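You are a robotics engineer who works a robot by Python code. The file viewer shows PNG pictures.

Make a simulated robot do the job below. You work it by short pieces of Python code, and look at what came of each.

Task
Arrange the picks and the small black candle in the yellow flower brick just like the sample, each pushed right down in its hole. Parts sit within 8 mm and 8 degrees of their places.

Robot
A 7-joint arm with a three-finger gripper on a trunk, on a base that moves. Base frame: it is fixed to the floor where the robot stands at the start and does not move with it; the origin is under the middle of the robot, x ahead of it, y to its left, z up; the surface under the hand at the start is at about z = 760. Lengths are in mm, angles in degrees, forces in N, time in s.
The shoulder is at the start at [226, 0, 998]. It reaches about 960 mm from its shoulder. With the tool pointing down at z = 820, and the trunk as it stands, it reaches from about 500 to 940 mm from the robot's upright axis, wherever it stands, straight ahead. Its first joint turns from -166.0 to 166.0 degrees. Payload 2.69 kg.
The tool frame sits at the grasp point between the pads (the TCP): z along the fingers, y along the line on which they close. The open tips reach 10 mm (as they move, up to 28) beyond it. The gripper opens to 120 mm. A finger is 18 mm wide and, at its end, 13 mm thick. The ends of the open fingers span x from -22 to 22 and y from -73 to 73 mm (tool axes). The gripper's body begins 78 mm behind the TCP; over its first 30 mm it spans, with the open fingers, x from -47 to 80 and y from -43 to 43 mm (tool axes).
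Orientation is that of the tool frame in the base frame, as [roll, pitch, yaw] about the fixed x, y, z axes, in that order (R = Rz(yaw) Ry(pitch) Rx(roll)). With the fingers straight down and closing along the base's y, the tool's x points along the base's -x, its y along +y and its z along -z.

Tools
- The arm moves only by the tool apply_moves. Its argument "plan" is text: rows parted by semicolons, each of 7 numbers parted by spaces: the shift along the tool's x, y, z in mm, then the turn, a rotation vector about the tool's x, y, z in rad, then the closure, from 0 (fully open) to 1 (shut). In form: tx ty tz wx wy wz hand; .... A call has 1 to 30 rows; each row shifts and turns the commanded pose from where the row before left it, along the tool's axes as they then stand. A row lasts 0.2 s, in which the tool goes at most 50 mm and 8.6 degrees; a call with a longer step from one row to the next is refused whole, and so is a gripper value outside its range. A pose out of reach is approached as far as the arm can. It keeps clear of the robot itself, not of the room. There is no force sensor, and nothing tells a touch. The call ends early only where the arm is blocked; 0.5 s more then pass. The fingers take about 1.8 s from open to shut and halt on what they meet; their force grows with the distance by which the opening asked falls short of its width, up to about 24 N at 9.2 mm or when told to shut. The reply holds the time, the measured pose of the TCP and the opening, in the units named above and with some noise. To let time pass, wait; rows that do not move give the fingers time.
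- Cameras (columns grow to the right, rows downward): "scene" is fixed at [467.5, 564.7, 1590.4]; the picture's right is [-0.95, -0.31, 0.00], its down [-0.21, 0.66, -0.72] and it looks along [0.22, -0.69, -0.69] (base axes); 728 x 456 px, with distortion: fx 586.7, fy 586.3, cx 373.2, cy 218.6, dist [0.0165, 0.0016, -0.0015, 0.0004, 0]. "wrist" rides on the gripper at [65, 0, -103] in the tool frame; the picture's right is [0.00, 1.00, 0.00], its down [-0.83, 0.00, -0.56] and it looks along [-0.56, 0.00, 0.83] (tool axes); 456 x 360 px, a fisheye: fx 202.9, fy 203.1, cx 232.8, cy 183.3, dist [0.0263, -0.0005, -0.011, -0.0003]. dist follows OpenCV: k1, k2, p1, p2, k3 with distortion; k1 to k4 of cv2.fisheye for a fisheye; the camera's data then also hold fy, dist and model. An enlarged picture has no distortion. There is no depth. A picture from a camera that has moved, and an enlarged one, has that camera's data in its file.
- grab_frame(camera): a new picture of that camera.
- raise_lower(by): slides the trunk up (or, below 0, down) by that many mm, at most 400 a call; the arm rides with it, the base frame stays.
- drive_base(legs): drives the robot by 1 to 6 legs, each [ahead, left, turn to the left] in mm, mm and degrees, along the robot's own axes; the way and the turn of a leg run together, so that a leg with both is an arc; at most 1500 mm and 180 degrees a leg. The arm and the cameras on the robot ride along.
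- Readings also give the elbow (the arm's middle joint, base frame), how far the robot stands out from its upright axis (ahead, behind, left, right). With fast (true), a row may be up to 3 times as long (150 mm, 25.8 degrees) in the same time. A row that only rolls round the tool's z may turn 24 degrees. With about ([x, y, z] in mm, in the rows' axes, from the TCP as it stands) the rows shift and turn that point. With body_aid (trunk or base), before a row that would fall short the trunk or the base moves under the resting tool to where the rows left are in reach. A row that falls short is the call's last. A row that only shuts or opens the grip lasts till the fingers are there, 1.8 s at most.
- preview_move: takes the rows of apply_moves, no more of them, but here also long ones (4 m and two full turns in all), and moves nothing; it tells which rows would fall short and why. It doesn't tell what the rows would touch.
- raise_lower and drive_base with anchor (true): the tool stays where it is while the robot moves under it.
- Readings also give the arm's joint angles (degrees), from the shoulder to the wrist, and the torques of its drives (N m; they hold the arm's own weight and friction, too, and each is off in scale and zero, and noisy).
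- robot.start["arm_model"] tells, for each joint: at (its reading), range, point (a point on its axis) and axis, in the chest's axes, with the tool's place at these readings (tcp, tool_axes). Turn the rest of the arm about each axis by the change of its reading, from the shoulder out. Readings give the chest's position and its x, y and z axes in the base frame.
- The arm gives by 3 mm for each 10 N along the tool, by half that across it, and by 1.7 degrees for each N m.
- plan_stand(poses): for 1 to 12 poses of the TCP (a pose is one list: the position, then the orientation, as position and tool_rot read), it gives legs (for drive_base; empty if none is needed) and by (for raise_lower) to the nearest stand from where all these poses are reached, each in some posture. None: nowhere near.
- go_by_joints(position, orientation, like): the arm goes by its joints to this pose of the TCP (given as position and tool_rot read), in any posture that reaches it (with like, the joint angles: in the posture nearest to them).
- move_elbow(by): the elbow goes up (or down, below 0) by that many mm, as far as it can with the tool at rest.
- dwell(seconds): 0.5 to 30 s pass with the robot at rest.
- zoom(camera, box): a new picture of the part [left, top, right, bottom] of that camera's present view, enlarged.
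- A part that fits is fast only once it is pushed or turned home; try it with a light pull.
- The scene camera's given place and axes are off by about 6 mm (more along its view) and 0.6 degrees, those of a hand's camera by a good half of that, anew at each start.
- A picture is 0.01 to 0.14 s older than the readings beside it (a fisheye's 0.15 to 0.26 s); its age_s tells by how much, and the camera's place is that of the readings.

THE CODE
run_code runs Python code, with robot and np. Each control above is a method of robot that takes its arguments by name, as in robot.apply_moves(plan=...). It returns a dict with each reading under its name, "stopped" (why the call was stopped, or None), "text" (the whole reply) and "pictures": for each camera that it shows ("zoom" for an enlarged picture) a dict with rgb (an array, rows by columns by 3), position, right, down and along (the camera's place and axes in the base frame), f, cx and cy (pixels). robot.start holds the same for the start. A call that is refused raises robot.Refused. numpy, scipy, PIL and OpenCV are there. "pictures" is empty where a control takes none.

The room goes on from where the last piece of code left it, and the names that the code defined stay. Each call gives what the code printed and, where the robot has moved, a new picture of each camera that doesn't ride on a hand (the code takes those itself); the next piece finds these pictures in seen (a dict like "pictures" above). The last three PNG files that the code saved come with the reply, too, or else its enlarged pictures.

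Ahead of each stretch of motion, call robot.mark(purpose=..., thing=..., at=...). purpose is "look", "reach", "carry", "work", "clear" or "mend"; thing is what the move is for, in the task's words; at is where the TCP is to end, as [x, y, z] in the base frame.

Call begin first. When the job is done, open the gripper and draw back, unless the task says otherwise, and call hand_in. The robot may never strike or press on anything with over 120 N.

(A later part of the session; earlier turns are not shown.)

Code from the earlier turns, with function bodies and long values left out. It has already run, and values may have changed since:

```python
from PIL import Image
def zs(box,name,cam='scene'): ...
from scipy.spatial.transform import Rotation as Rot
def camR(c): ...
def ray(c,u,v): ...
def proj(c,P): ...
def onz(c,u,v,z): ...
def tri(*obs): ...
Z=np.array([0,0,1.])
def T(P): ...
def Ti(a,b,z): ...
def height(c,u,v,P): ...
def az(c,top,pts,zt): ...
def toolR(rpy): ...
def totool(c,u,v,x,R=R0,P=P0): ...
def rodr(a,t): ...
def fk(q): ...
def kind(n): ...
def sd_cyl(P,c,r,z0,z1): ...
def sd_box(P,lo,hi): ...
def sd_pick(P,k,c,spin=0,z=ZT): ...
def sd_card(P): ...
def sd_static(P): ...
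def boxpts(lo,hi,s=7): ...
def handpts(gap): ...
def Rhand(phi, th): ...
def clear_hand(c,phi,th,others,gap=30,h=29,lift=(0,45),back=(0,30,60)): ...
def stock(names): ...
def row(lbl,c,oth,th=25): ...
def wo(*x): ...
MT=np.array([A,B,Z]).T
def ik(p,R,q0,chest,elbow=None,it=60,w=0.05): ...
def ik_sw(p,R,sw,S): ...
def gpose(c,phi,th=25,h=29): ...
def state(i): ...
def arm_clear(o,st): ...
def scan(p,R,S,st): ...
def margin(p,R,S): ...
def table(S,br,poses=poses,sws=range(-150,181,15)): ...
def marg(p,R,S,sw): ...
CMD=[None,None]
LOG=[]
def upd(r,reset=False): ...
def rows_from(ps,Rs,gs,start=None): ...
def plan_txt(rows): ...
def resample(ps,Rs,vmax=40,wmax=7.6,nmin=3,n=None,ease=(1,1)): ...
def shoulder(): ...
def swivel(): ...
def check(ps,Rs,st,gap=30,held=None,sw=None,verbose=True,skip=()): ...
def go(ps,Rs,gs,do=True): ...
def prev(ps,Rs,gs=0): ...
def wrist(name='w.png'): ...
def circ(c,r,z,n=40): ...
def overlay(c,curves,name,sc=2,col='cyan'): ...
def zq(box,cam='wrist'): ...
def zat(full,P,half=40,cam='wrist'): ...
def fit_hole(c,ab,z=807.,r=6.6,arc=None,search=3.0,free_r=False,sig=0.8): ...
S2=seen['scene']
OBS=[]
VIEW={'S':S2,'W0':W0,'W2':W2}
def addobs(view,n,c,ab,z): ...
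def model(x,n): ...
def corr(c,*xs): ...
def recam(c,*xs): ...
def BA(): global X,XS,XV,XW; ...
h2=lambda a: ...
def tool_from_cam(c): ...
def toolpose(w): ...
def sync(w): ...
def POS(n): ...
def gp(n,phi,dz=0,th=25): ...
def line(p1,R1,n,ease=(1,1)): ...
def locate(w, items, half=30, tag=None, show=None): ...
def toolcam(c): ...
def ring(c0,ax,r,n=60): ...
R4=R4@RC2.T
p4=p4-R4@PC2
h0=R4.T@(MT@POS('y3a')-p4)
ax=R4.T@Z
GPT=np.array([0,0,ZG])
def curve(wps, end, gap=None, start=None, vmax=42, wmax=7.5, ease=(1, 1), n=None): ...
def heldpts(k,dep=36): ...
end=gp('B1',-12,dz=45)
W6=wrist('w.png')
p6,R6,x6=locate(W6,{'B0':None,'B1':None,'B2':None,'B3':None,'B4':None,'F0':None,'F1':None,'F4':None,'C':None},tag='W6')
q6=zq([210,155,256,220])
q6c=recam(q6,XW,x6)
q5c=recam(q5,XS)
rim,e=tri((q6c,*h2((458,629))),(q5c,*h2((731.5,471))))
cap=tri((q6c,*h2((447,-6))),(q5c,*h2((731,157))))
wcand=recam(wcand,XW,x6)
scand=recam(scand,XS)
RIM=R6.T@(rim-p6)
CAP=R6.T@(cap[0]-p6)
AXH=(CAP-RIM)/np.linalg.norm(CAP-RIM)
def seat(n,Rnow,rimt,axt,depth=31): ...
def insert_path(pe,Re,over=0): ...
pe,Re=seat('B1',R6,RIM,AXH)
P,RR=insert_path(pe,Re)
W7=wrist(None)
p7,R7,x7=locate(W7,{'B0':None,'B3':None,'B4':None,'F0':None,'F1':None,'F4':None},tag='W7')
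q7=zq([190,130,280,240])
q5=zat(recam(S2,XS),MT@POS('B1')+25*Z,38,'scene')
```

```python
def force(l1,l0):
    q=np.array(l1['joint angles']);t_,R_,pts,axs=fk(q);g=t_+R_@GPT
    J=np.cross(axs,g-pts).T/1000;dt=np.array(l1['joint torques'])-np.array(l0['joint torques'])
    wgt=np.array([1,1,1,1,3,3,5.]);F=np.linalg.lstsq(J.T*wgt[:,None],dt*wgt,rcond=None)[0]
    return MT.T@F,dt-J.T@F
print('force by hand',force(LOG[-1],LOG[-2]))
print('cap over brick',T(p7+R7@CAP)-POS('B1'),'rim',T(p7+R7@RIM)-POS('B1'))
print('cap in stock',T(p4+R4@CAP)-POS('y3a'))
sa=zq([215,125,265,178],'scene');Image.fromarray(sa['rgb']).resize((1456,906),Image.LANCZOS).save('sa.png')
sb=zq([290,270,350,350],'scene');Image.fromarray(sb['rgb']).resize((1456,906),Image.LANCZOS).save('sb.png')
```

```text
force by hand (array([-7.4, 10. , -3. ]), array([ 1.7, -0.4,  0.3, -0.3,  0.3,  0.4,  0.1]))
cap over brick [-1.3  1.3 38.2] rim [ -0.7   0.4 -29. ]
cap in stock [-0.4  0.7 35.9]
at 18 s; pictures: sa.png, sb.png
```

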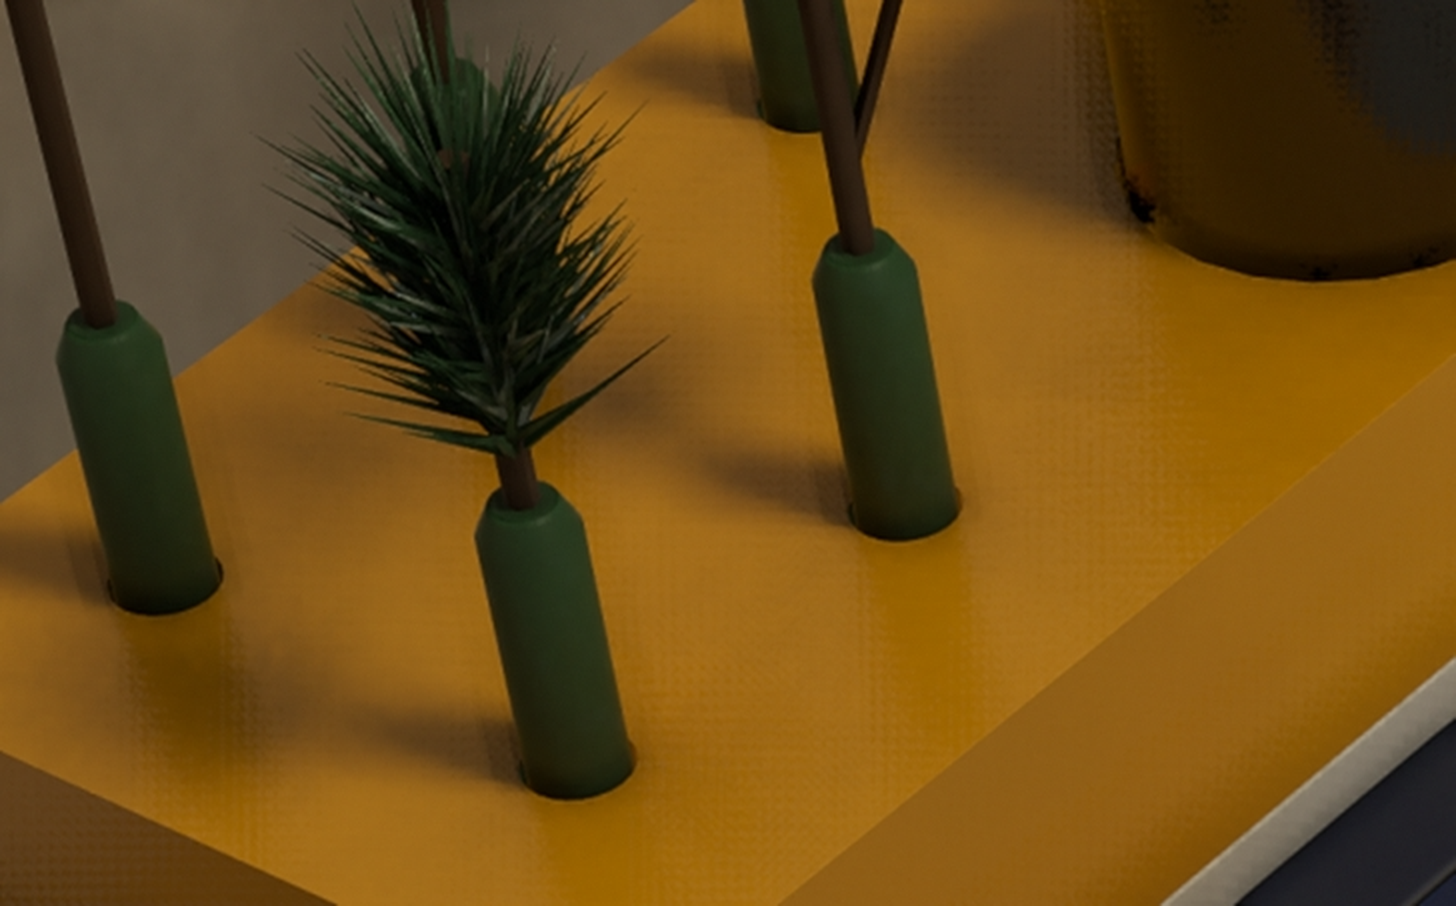

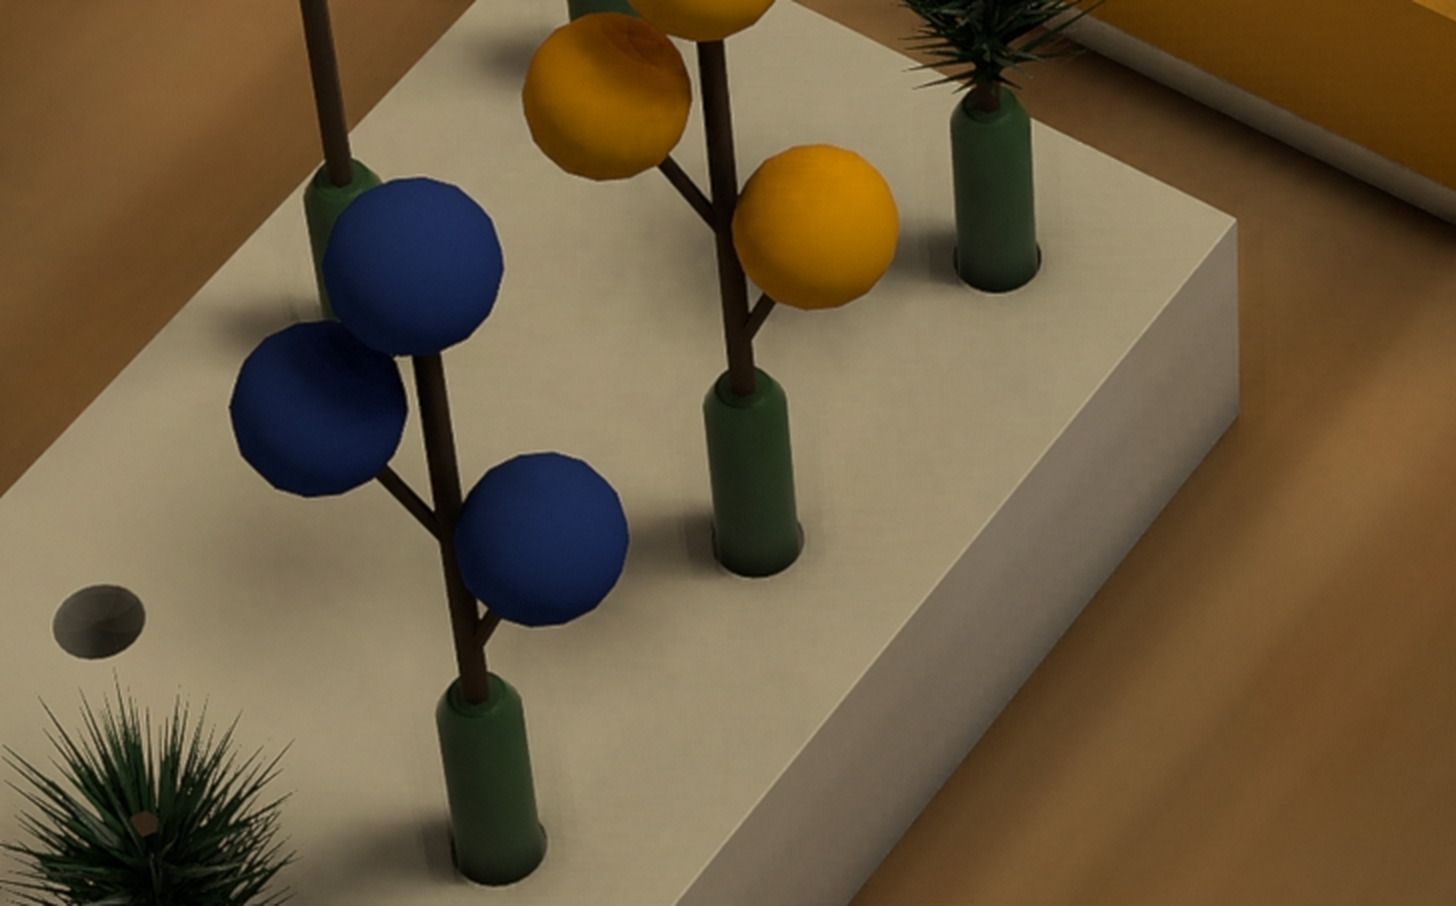

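```python
sac=recam(sa,XS);sbc=recam(sb,XS)
for n,c,b_,t_,z_ in [('sF1',sac,(905,504),(857,247),876),('sF0',sac,(577,762),(521,503),876),('sB0',sac,(166,577),(99,320),876),('y3b',sbc,(758,542),(742,388),808.1),('blue',sbc,(499,848),(476,696),808.1)]:
    b3=onz(c,*h2(b_),z_);print(n,T(b3),height(c,*h2(t_),b3)[0]-z_)
robot.mark(purpose='work',thing='yellow three-ball pick',at=[float(v) for v in pe])
pp=CMD[0]+Ti(0.8,-0.8,-3)
r=go([CMD[0]+(pp-CMD[0])*.5,pp],[CMD[1]]*2,1.0)
W8=wrist(None)
p8,R8,x8=locate(W8,{'B0':None,'B3':None,'B4':None,'F1':None,'F4':None})
print('cap over brick',T(p8+R8@CAP)-POS('B1'),'rim',T(p8+R8@RIM)-POS('B1'),force(LOG[-1],LOG[-3]))
q7=zq([190,130,280,240]);overlay(toolcam(q7),[ring(CAP,AXH,4.2)],'q6.png')
q5=zat(recam(S2,XS),MT@POS('B1')+25*Z,38,'scene');overlay(recam(q5,XS),[MT@POS('B1')+k*Z for k in (0,36)],'q5.png',2)
```

```text
sF1 [1020.1  -18.6  876. ] 36.99564947678414
sF0 [1021.2   38.2  876. ] 36.961911417343345
sB0 [1085.    36.5  876. ] 36.974544062252335
y3b [698.8 200.6 808.1] 36.10650029423459
blue [700.  263.  808.1] 36.07011681410381
t 18.6 stop None T [715.7 -22.5 845.3] err [-3.9  2.9  2.9] rot [-0.47, -0.55, -0.52] gap 11.8
   q [-15.9  90.6  83.4 113.8 149.4  77.2 -77.1] elbowT [443.9 376.8 909.5] chest [60.4, 203.9, 899.0] tq [-4.18, 13.01, -7.87, -0.74, 0.48, 1.96, 0.13]
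  B0 [-0.99, 1.79] 6.56 0.018 72 
  B3 [-0.94, 3.07] 6.54 0.016 72 
  B4 [-1.02, 3.5] 6.54 0.021 72 
  F1 [-0.57, 2.2] 6.55 0.03 67 
  F4 [-0.54, 3.45] 6.54 0.019 72 
 view corr [1.84, -1.1, -0.37, 0.04, 0.03, -0.01] rms mm 0.02
cap over brick [-1.2  1.3 36.4] rim [ -0.7   0.5 -30.7] (array([-3.6,  8.1, -4.8]), array([ 1.4, -0.3,  0.8,  0.1,  0.4,  0.4,  0.1]))
at 19 s; pictures: scene, q6.png, q5.png
```

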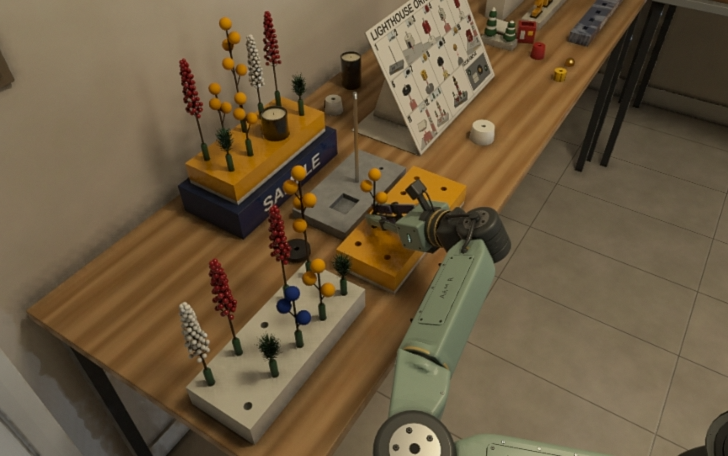

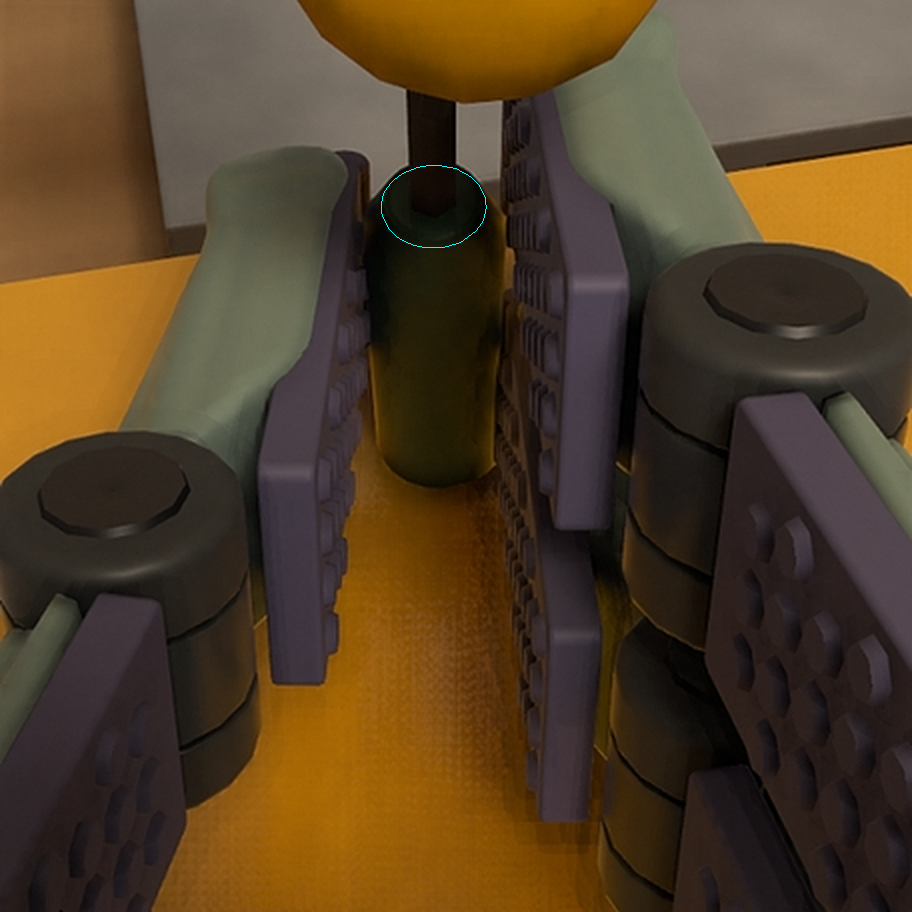

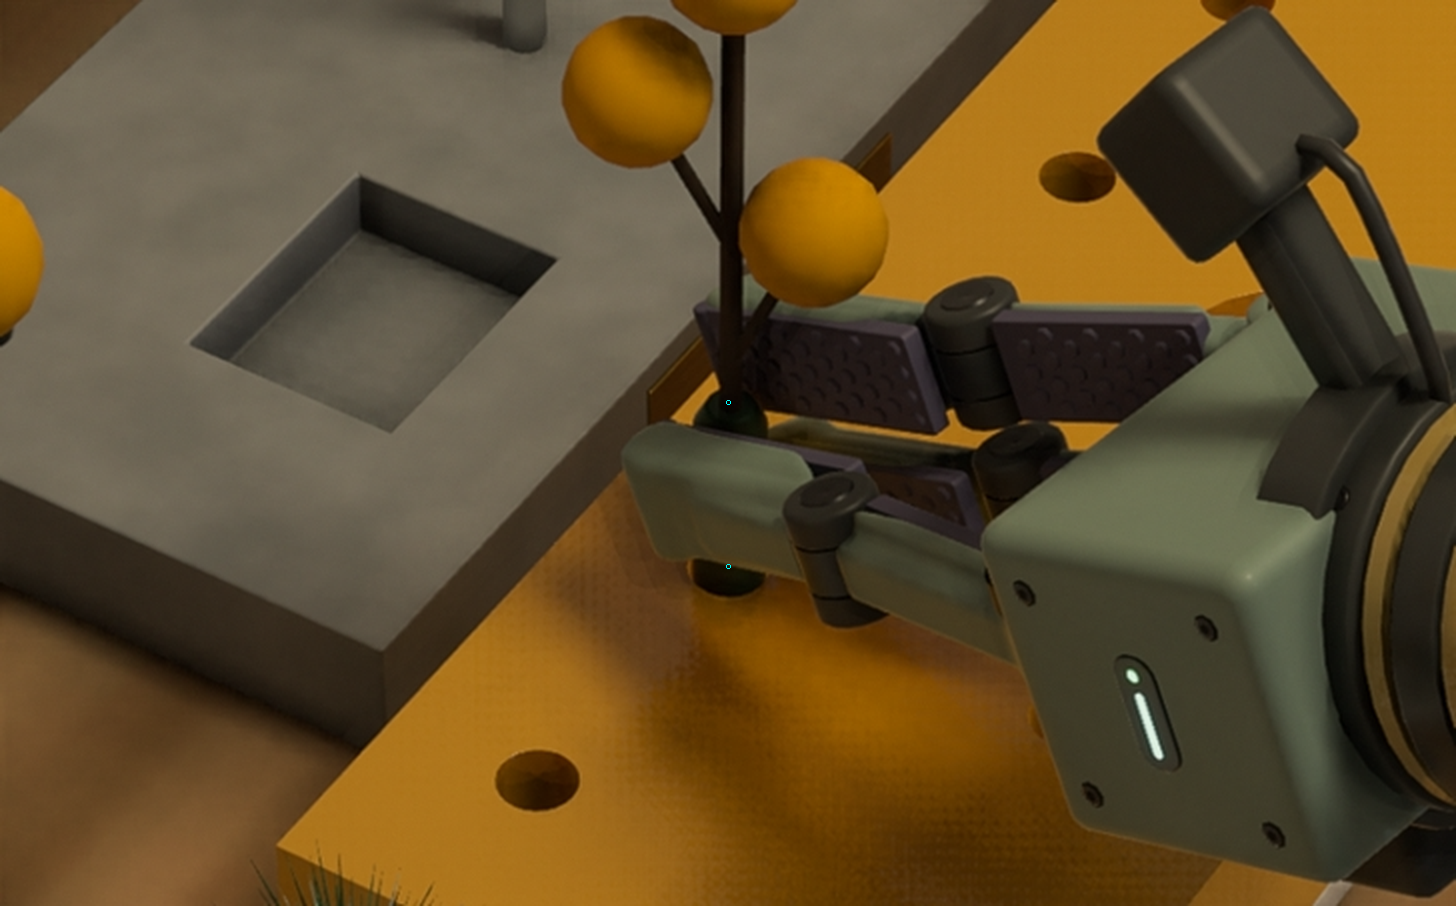

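```python
def capscene(n):
    q=zat(recam(S2,XS),MT@POS(n)+40*Z,38,'scene');return recam(q,XS)
ca=capscene('B1');qa7=q7
pu=CMD[0]+3*Z
r=go([pu,pu+2*Z,pu+4.5*Z],[CMD[1]]*3,[0.912,0.912,0.912])
W9=wrist(None)
p9,R9,x9=locate(W9,{'B0':None,'B3':None,'B4':None,'F1':None,'F4':None})
print('hand rose',T(p9-p8),force(LOG[-1],LOG[-4]))
q7=zq([190,130,280,240]);overlay(toolcam(q7),[ring(CAP,AXH,4.2)],'q6.png')
cb=capscene('B1')
Image.fromarray(np.hstack([ca['rgb'][:,220:520],cb['rgb'][:,220:520]])).resize((1200,906),Image.LANCZOS).save('q5.png')
```

```text
t 19.6 stop None T [715.2 -21.6 847.8] err [-4.4  3.7 -2.1] rot [0.16, 0.13, -0.23] gap 12.4
   q [-15.5  91.2  82.9 113.3 148.1  77.9 -76.5] elbowT [442.4 372.7 907.8] chest [60.8, 203.7, 898.9] tq [-2.47, 16.71, -12.76, -0.58, 1.61, 0.83, 0.07]
  B0 [-0.93, 2.16] 6.67 0.02 72 
  B3 [-0.92, 0.74] 6.66 0.018 72 
  B4 [-0.9, 0.21] 6.65 0.024 72 
  F1 [-1.51, 1.76] 6.64 0.041 67 
  F4 [-1.52, 0.07] 6.66 0.019 72 
 view corr [1.58, -0.94, 2.01, 0.06, -0.03, 0.02] rms mm 0.02
hand rose [0.8 0.4 1.8] (array([-4. ,  5.4,  2.6]), array([ 1.3,  0.3,  0. , -0.7, -0. ,  0.3,  0.1]))
at 20 s; pictures: scene, q6.png, q5.png
```

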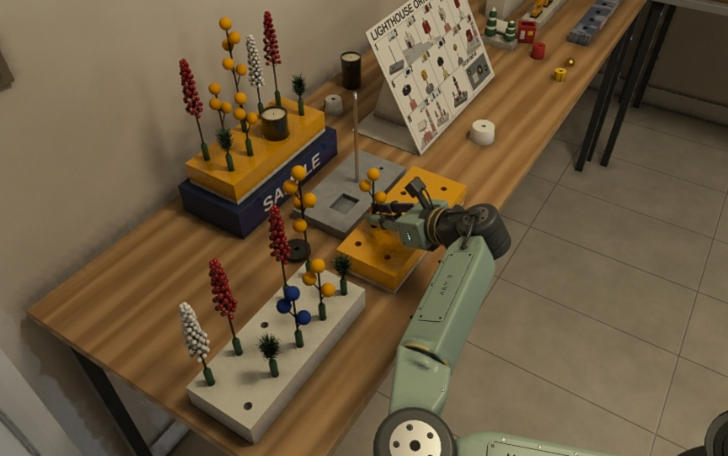

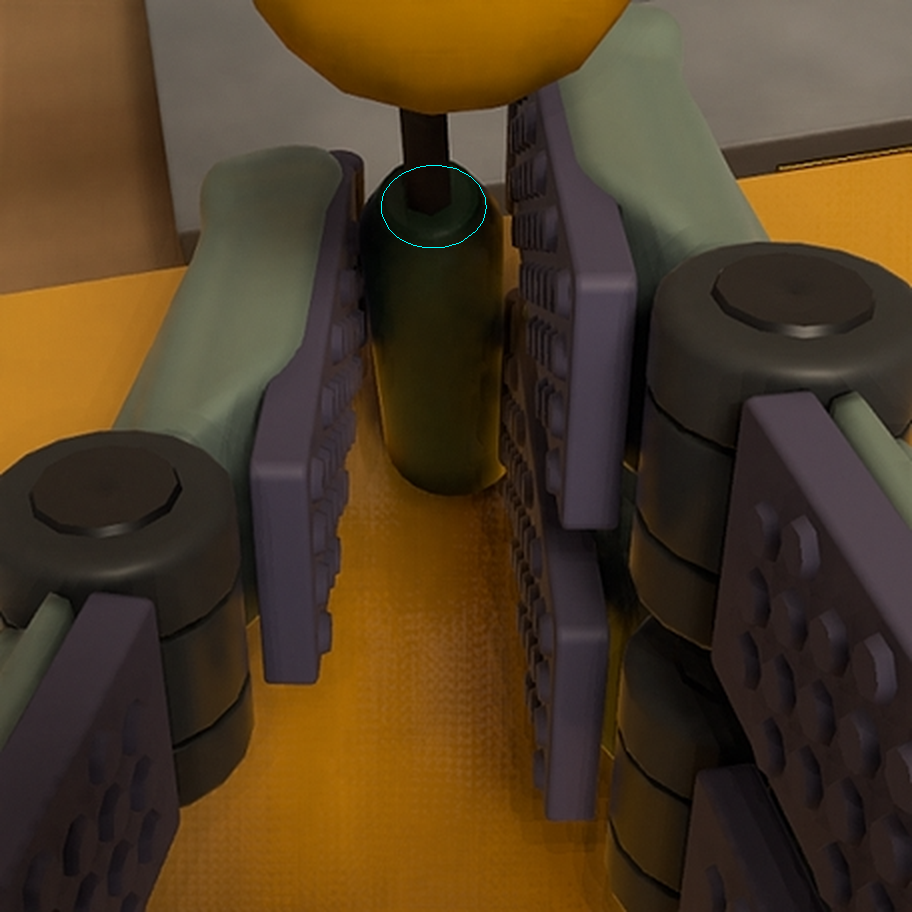

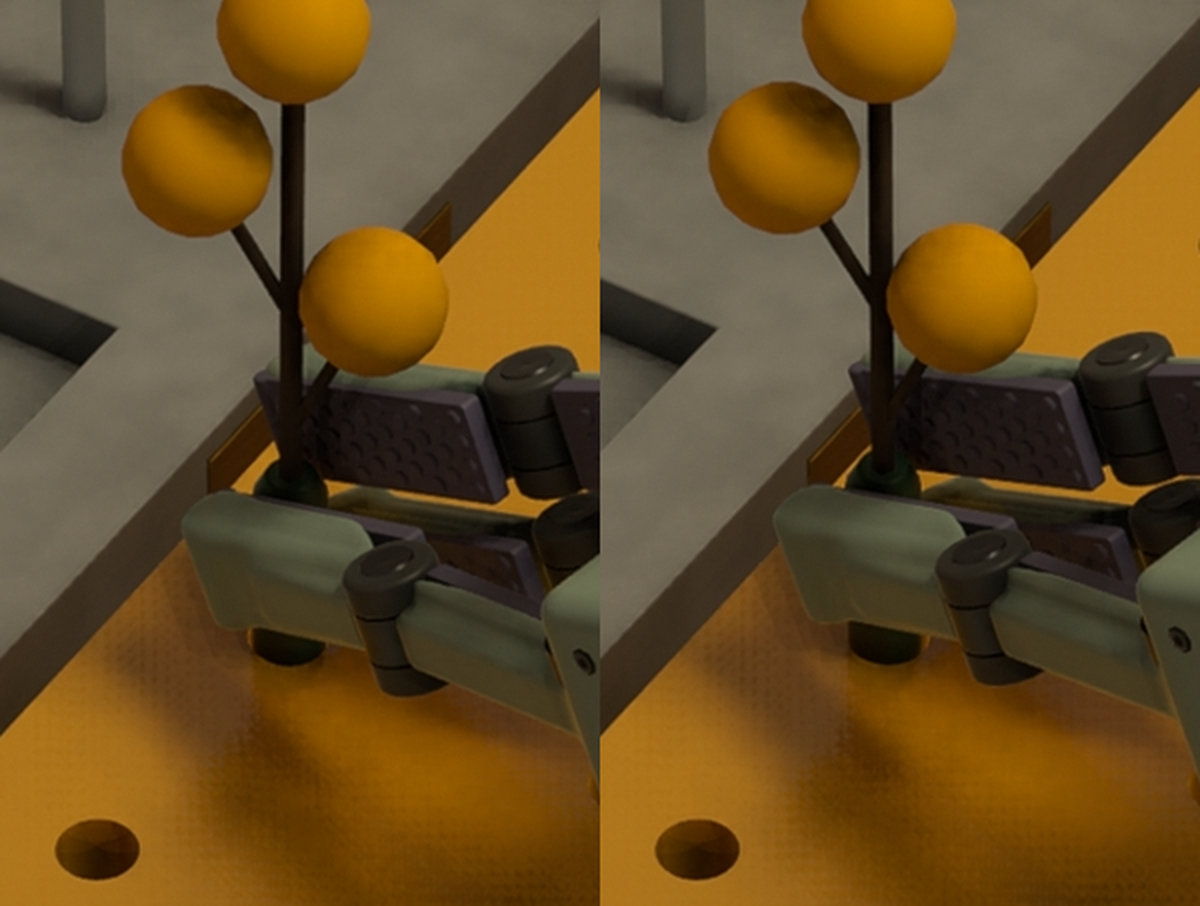

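```python
r=go([CMD[0]+2*Z,CMD[0]+4*Z],[CMD[1]]*2,0.912)
W10=wrist(None)
p10,R10,x10=locate(W10,{'B0':None,'B3':None,'B4':None,'F1':None,'F4':None})
print('hand rose',T(p10-p8),force(LOG[-1],LOG[-5]))
q8=zq([190,130,280,240]);overlay(toolcam(q8),[ring(CAP,AXH,4.2)],'q6.png')
cc_=capscene('B1')
Image.fromarray(np.hstack([ca['rgb'][:,240:490],cb['rgb'][:,240:490],cc_['rgb'][:,240:490]])).resize((1500,906),Image.LANCZOS).save('q5.png')
```

```text
t 20.5 stop None T [715.6 -22.5 852.3] err [-4.   2.8 -1.6] rot [0.16, 0.13, -0.23] gap 12.4
   q [-15.5  91.5  82.5 113.3 147.6  78.1 -76.2] elbowT [443.3 375.5 911.6] chest [60.8, 203.7, 898.9] tq [-2.71, 16.17, -11.95, -0.56, 1.53, 0.75, 0.11]
  B0 [-0.87, 2.04] 6.65 0.02 72 
  B3 [-0.93, 1.08] 6.62 0.019 72 
  B4 [-1.01, 0.8] 6.62 0.021 72 
  F1 [-1.35, 1.7] 6.62 0.032 63 
  F4 [-1.4, 0.66] 6.63 0.021 72 
 view corr [1.41, -0.86, 1.66, 0.07, 0.02, -0.02] rms mm 0.02
hand rose [0.4 0.6 5.6] (array([-2.9,  4.9,  1.4]), array([ 1.1,  0.3,  0.3, -0.4,  0.1,  0.2,  0.1]))
at 20 s; pictures: scene, q6.png, q5.png
```

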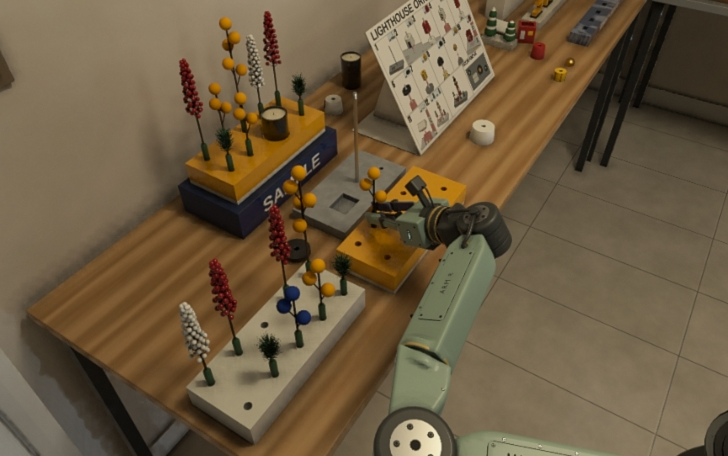

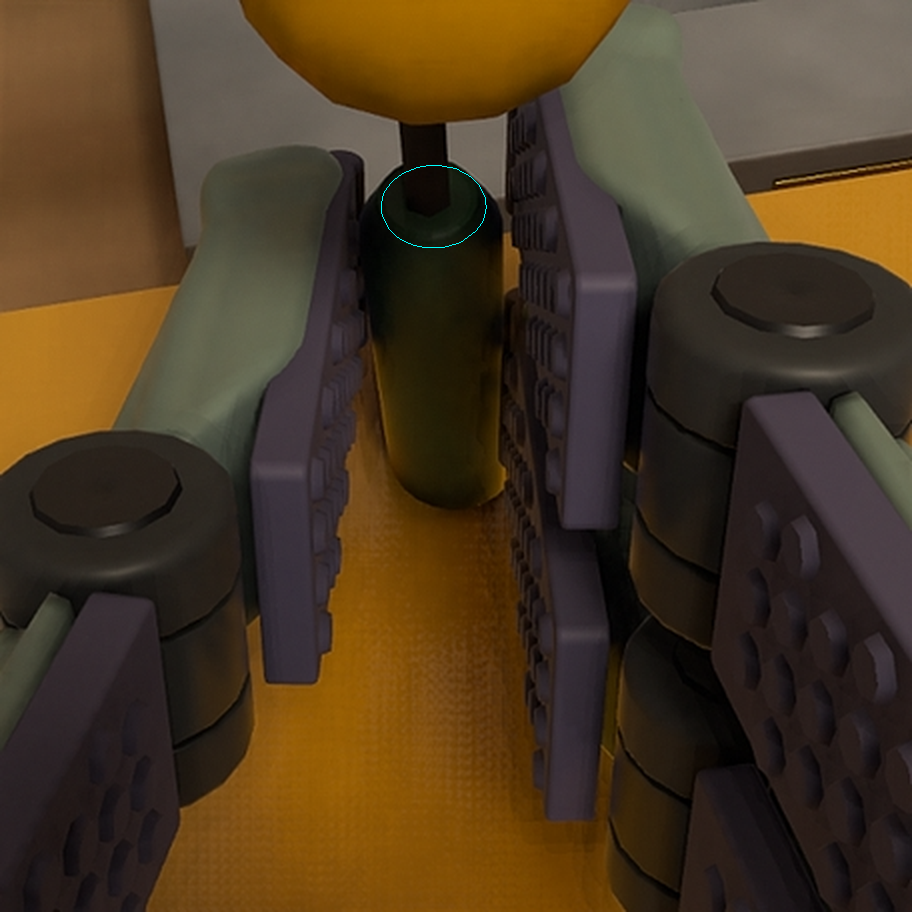

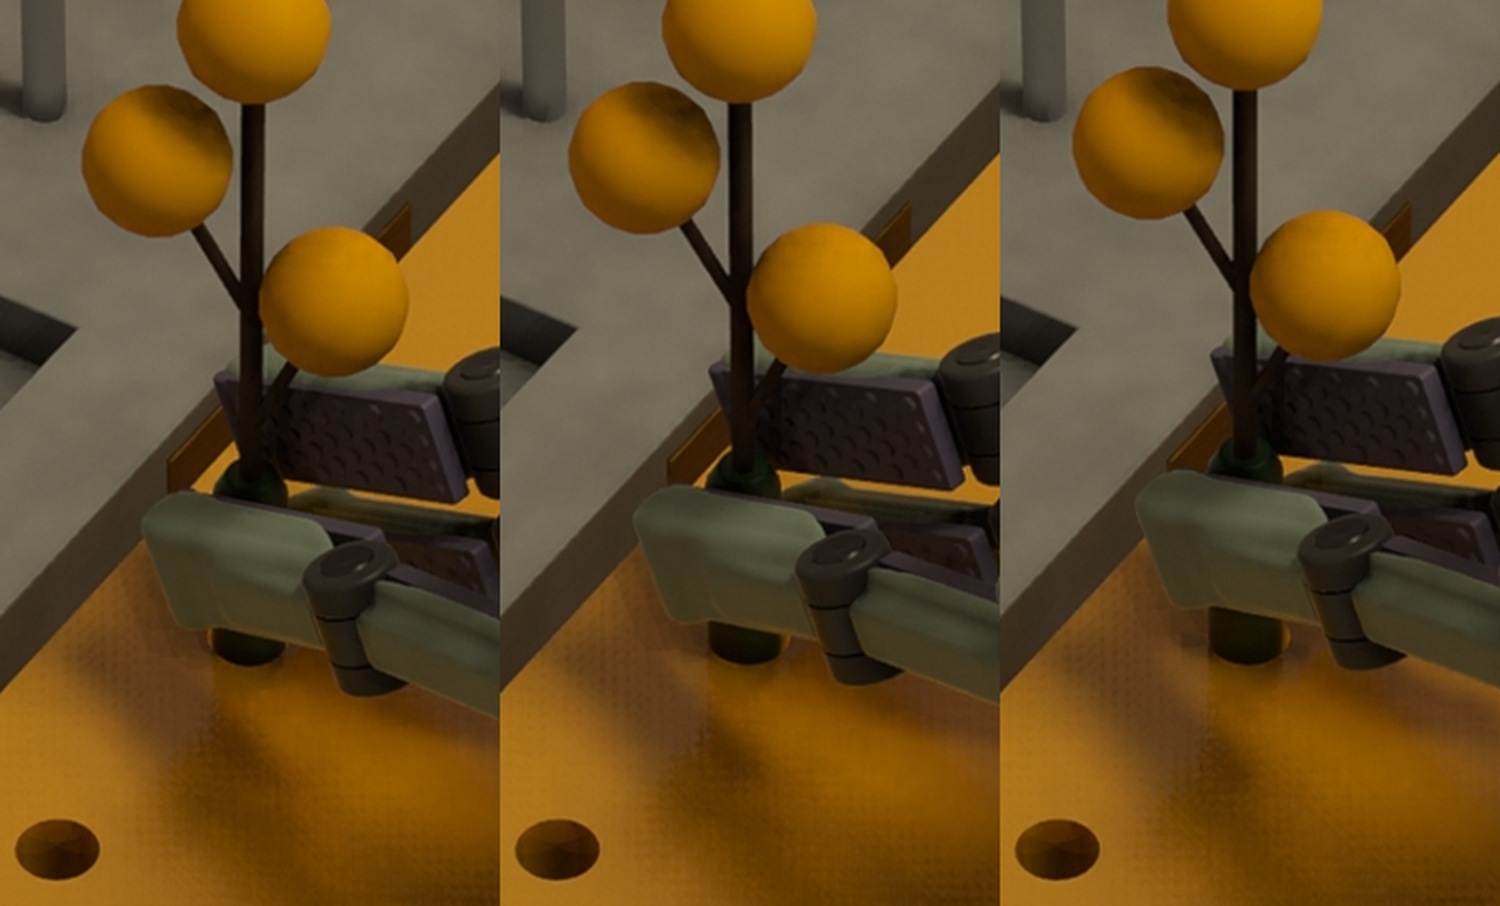

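```python
robot.mark(purpose='work',thing='yellow three-ball pick',at=[float(v) for v in pe])
c0=CMD[0]+Ti(0.8,-1.5,0)
r=go([c0,c0+8*Z,c0+22*Z,c0+33*Z],[CMD[1]]*4,1.0)
W11=wrist(None)
p11,R11,x11=locate(W11,{'B0':None,'B3':None,'B4':None,'F1':None,'F4':None},tag='W11')
print('rim',T(p11+R11@RIM)-POS('B1'),'cap',T(p11+R11@CAP)-POS('B1'),'cmd err',T(p11-CMD[0]),MT.T@np.degrees(Rot.from_matrix(R11@CMD[1].T).as_rotvec()))
q6=zq([210,155,256,220]);q6c=recam(q6,XW,x11);overlay(q6c,[circ(POS('B1'),6.6,POS('B1')[2]),ring(RIM,AXH,6)@R11.T+p11],'q6.png')
q5c=capscene('B1');overlay(q5c,[ring(RIM,AXH,6)@R11.T+p11,ring(CAP,AXH,4.2)@R11.T+p11],'q5.png',2)
```

```text
t 21.5 stop None T [716.3 -21.3 885.4] err [-4.2  5.5 -1.5] rot [0.48, -0.05, -0.2] gap 12.1
   q [-15.1  93.8  79.2 111.9 144.1  79.  -73.8] elbowT [444.4 372.8 926.6] chest [60.8, 204.0, 899.0] tq [-0.54, 15.82, -11.75, -0.46, 1.33, -0.35, 0.0]
  B0 [1.63, 3.14] 7.9 0.204 43 DROP
  B3 [2.45, -2.78] 6.85 0.017 72 
  B4 [0.58, -3.04] 7.19 0.267 55 DROP
  F1 [-0.37, 1.52] 6.86 0.023 66 
  F4 [-0.05, -4.7] 6.83 0.02 72 
 view corr [1.8, 1.48, 6.39, -0.19, 0.09, 0.11] rms mm 0.05
rim [0.3 2.1 3.3] cap [ 0.5  1.7 70.5] cmd err [-1.1  4.  -7.1] [ 0.4  0.2 -0.1]
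at 22 s; pictures: scene, q6.png, q5.png
```

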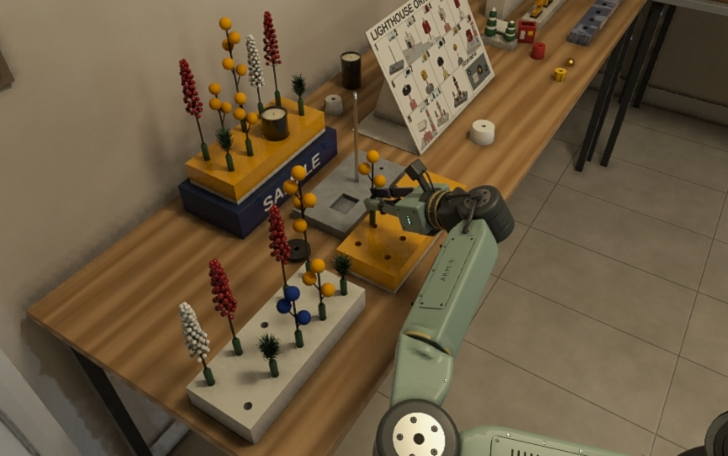

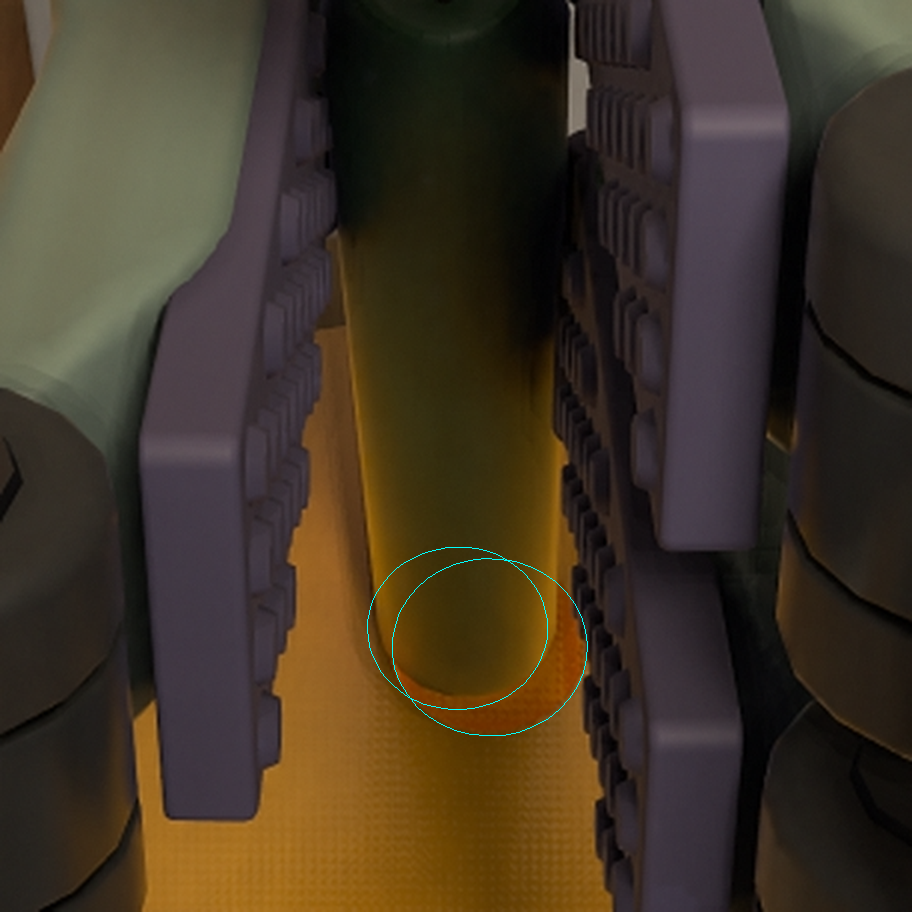

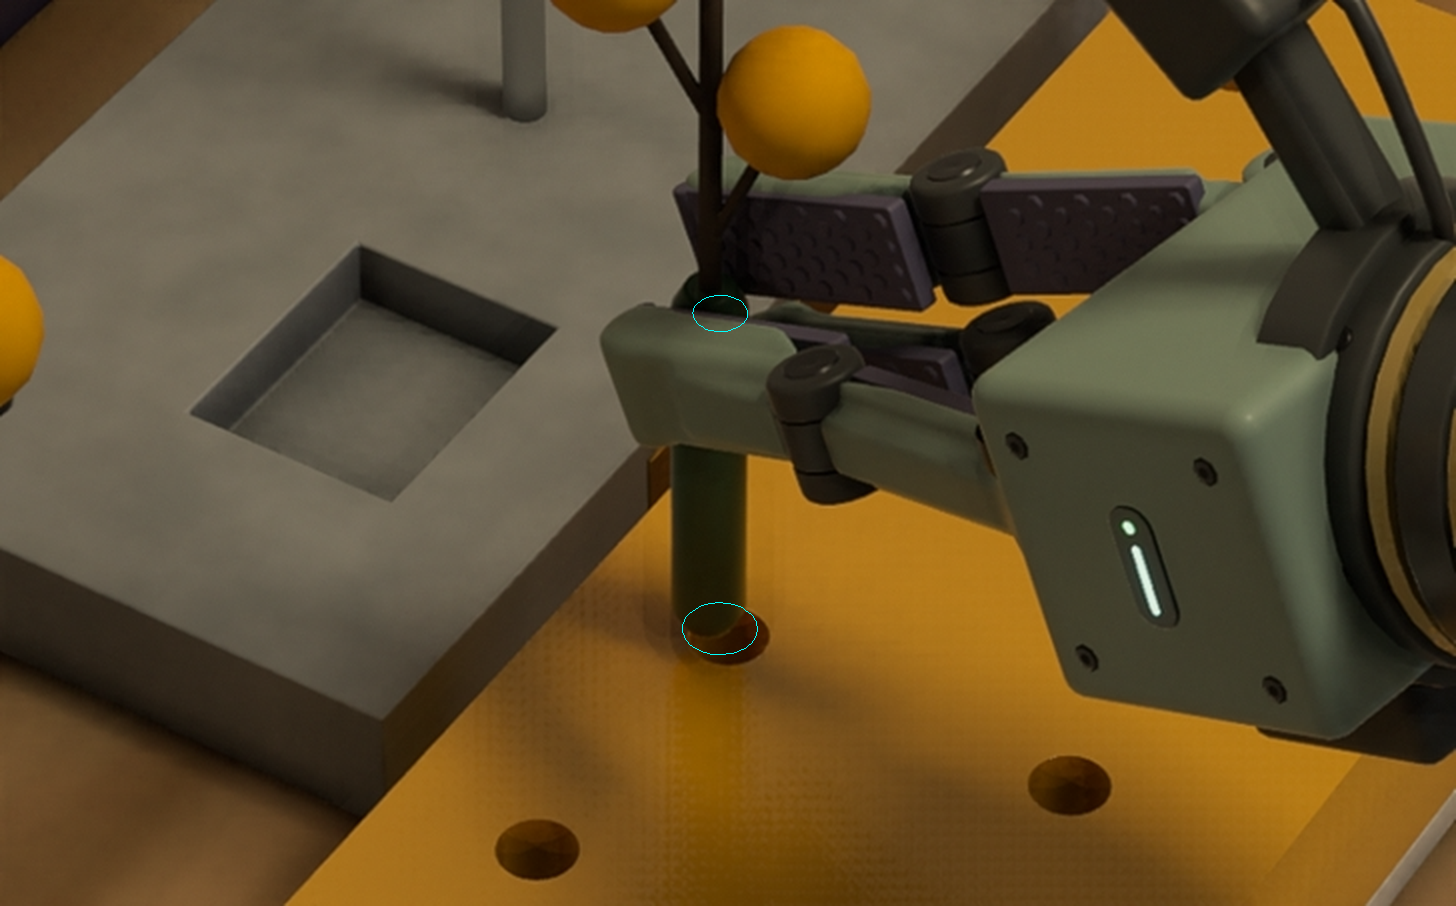

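```python
print(W11['age_s'])
r=robot.dwell(seconds=0.5);upd(r)
W11=wrist(None)
OBS[:]=[o for o in OBS if o[0] not in('W11',)];VIEW.pop('W11')
p11,R11,x11=locate(W11,{'B0':None,'B3':None,'B4':None,'F1':None,'F4':None},tag='W11')
print('rim',T(p11+R11@RIM)-POS('B1'),'cap',T(p11+R11@CAP)-POS('B1'),'cmd err',T(p11-CMD[0]),MT.T@np.degrees(Rot.from_matrix(R11@CMD[1].T).as_rotvec()))
q6=zq([210,155,256,220]);q6c=recam(q6,XW,x11);overlay(q6c,[circ(POS('B1'),6.6,POS('B1')[2]),ring(RIM,AXH,6)@R11.T+p11],'q6.png')
q5c=capscene('B1');overlay(q5c,[ring(RIM,AXH,6)@R11.T+p11,ring(CAP,AXH,4.2)@R11.T+p11],'q5.png',2)
```

```text
0.18
t 22.0 stop None T [716.8 -22.4 886. ] err [-3.7  4.4 -0.9] rot [0.45, -0.15, -0.2] gap 12.1
   q [-15.1  93.8  79.3 112.  144.2  79.  -73.9] elbowT [444.4 372.8 926.6] chest [60.8, 203.9, 898.9] tq [-1.05, 14.73, -11.75, -0.03, 1.37, -0.59, -0.06]
  B0 [-1.7, 1.88] 6.06 0.093 44 DROP
  B3 [-2.0, 1.01] 6.61 0.017 72 
  B4 [-2.02, 0.91] 6.6 0.019 72 
  F1 [-2.18, 1.18] 6.6 0.021 71 
  F4 [-2.04, 0.82] 6.6 0.019 72 
 view corr [0.7, -1.6, 1.45, 0.09, 0.02, 0.02] rms mm 0.02
rim [1.4 2.5 9.4] cap [ 1.2  2.2 76.6] cmd err [-0.4  4.5 -1.1] [ 0.3 -0.2 -0. ]
at 22 s; pictures: scene, q6.png, q5.png
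```

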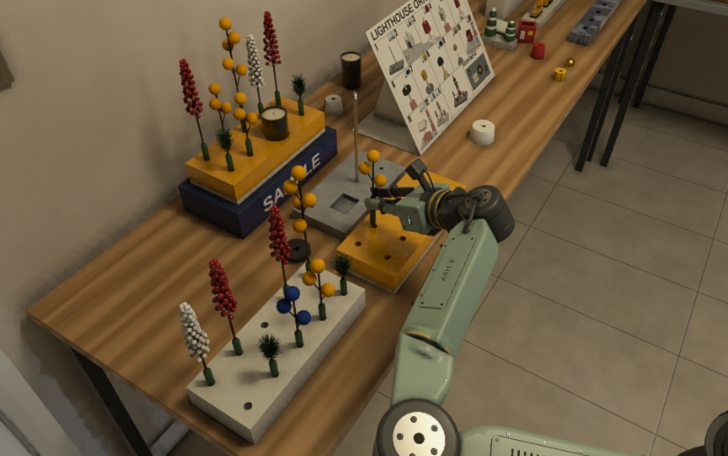

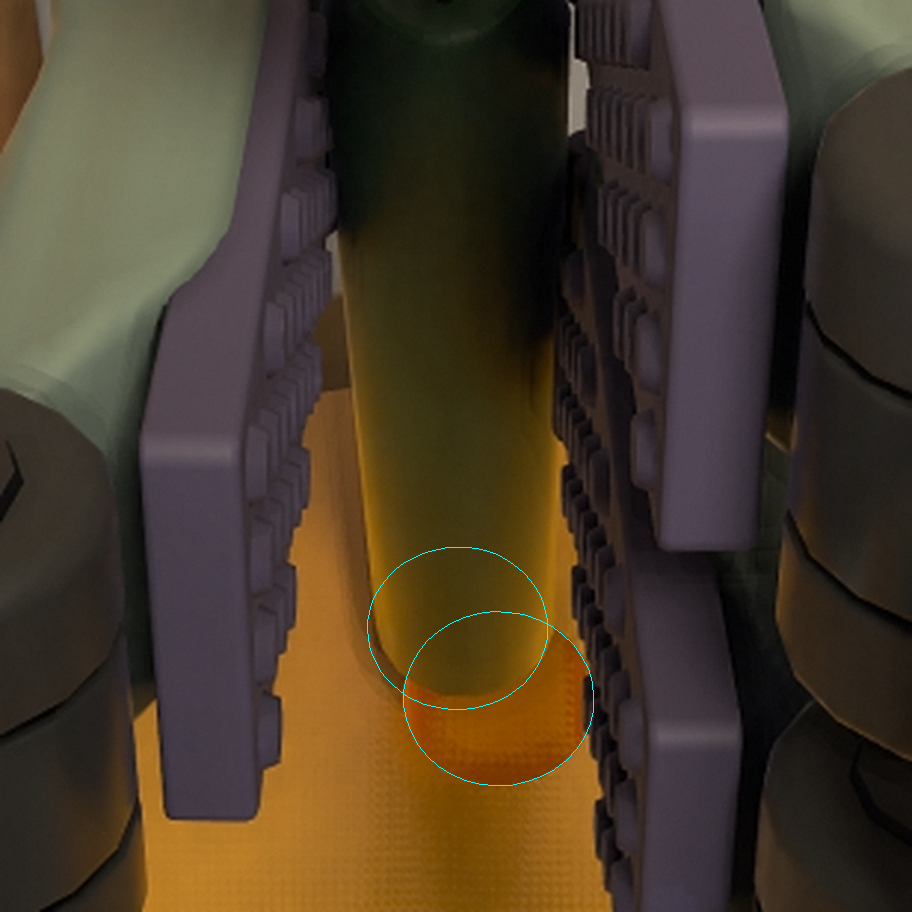

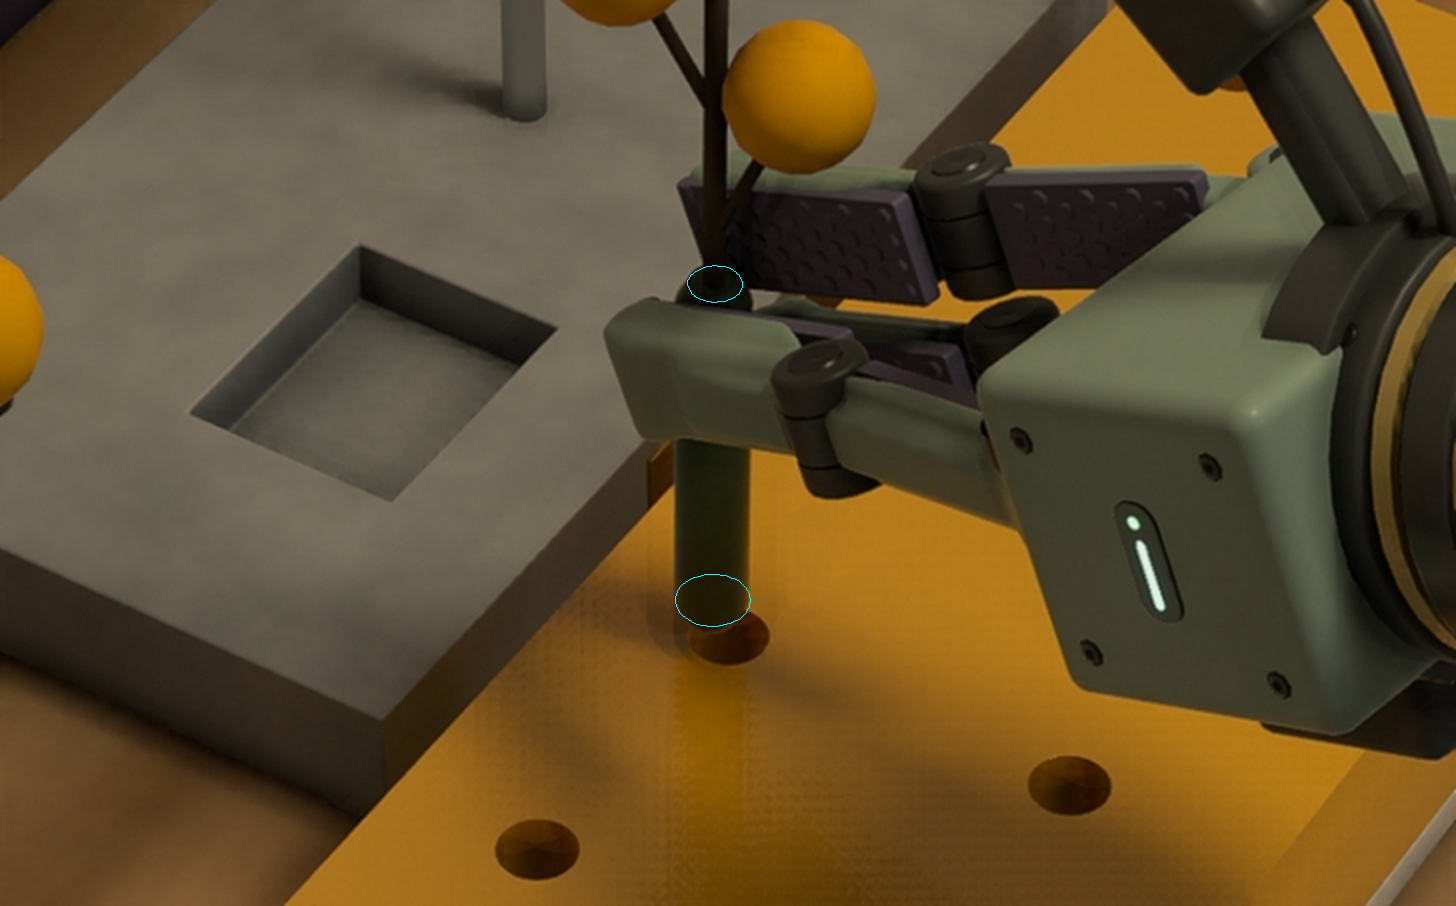

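```python
rim,e=tri((q6c,*h2((464,616))),(q5c,*h2((711.5,594))));cap=tri((q6c,*h2((445,-7))),(q5c,*h2((715,282))))
print(R11.T@(rim-p11),e,R11.T@(cap[0]-p11),cap[1],RIM,CAP)
RIM=R11.T@(rim-p11);CAP=R11.T@(cap[0]-p11);AXH=(CAP-RIM)/np.linalg.norm(CAP-RIM)
CMD[0],CMD[1]=p11,R11;L0=LOG[-1]
pe,Re=seat('B1',R11,RIM,AXH);print(T(pe-p11),np.degrees(Rot.from_matrix(R11.T@Re).as_rotvec()))
def insert_path(pe,Re,over=0):
    d=pe-CMD[0];h=-d[2];lat=d*[1,1,0]
    zs_=[1.5,4.5,10,19,29,h-3,h+over*.4,h+over*.8,h+over,h+over];fl=[.6,1]+[1]*8
    return np.array([CMD[0]+lat*f-z_*Z for f,z_ in zip(fl,zs_)]),[Re]*len(zs_)
P,RR=insert_path(pe,Re,6)
r=go(P,RR,1.0)
def seatrep(n,items,L0):
    w=wrist(None);p_,R_,x_=locate(w,items)
    print('cap',T(p_+R_@CAP)-POS(n),'rim',T(p_+R_@RIM)-POS(n),'cmd err',T(p_-CMD[0]),'rot',MT.T@np.degrees(Rot.from_matrix(R_@CMD[1].T).as_rotvec()))
    print('force',force(LOG[-1],L0))
    q=zq([190,130,280,240]);overlay(toolcam(q),[ring(CAP,AXH,4.2)],'q6.png')
    c=capscene(n);overlay(c,[ring(CAP,AXH,4.2)@R_.T+p_,circ(POS(n),4.2,POS(n)[2]+37)],'q5.png',2)
    return p_,R_
IT={'B0':None,'B3':None,'B4':None,'F1':None,'F4':None}
p12,R12=seatrep('B1',IT,L0)
```

```text
[-51.    0.8  45. ] [0.1, 0.1] [ 9.  -0.2 15.5] [0.3, 0.3] [-51.8   0.4  44.8] [ 8.8 -0.1 15.8]
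[ -0.9  -2.3 -40.8] [ 0.  -0.8  0.1]
t 24.1 stop None T [715.6 -25.4 845.9] err [-3.5 -0.7  6.9] rot [-0.06, -0.89, 0.0] gap 12.1
   q [-15.1  91.7  83.5 113.  148.4  77.9 -76.9] elbowT [442.  372.2 911.3] chest [58.4, 205.2, 894.9] tq [-0.75, 11.55, -6.34, 0.34, -0.48, 0.09, 0.01]
  B0 [-0.55, 1.4] 6.64 0.018 72 
  B3 [-0.67, 0.54] 6.64 0.017 72 
  B4 [-0.69, 0.18] 6.63 0.025 72 
  F1 [-0.95, 1.21] 6.62 0.051 70 
  F4 [-1.05, 0.17] 6.64 0.019 72 
 view corr [1.08, -0.62, 1.25, 0.03, -0.04, -0.02] rms mm 0.01
cap [-0.7 -0.6 36.5] rim [  0.2  -0.9 -30.3] cmd err [-0.7 -0.6  6.4] rot [-0.3 -0.8 -0. ]
force (array([-1.1,  0.8, -8.5]), array([0.5, 0.5, 0.9, 0.1, 0.1, 0.1, 0.1]))
at 24 s; pictures: scene, q6.png, q5.png
```

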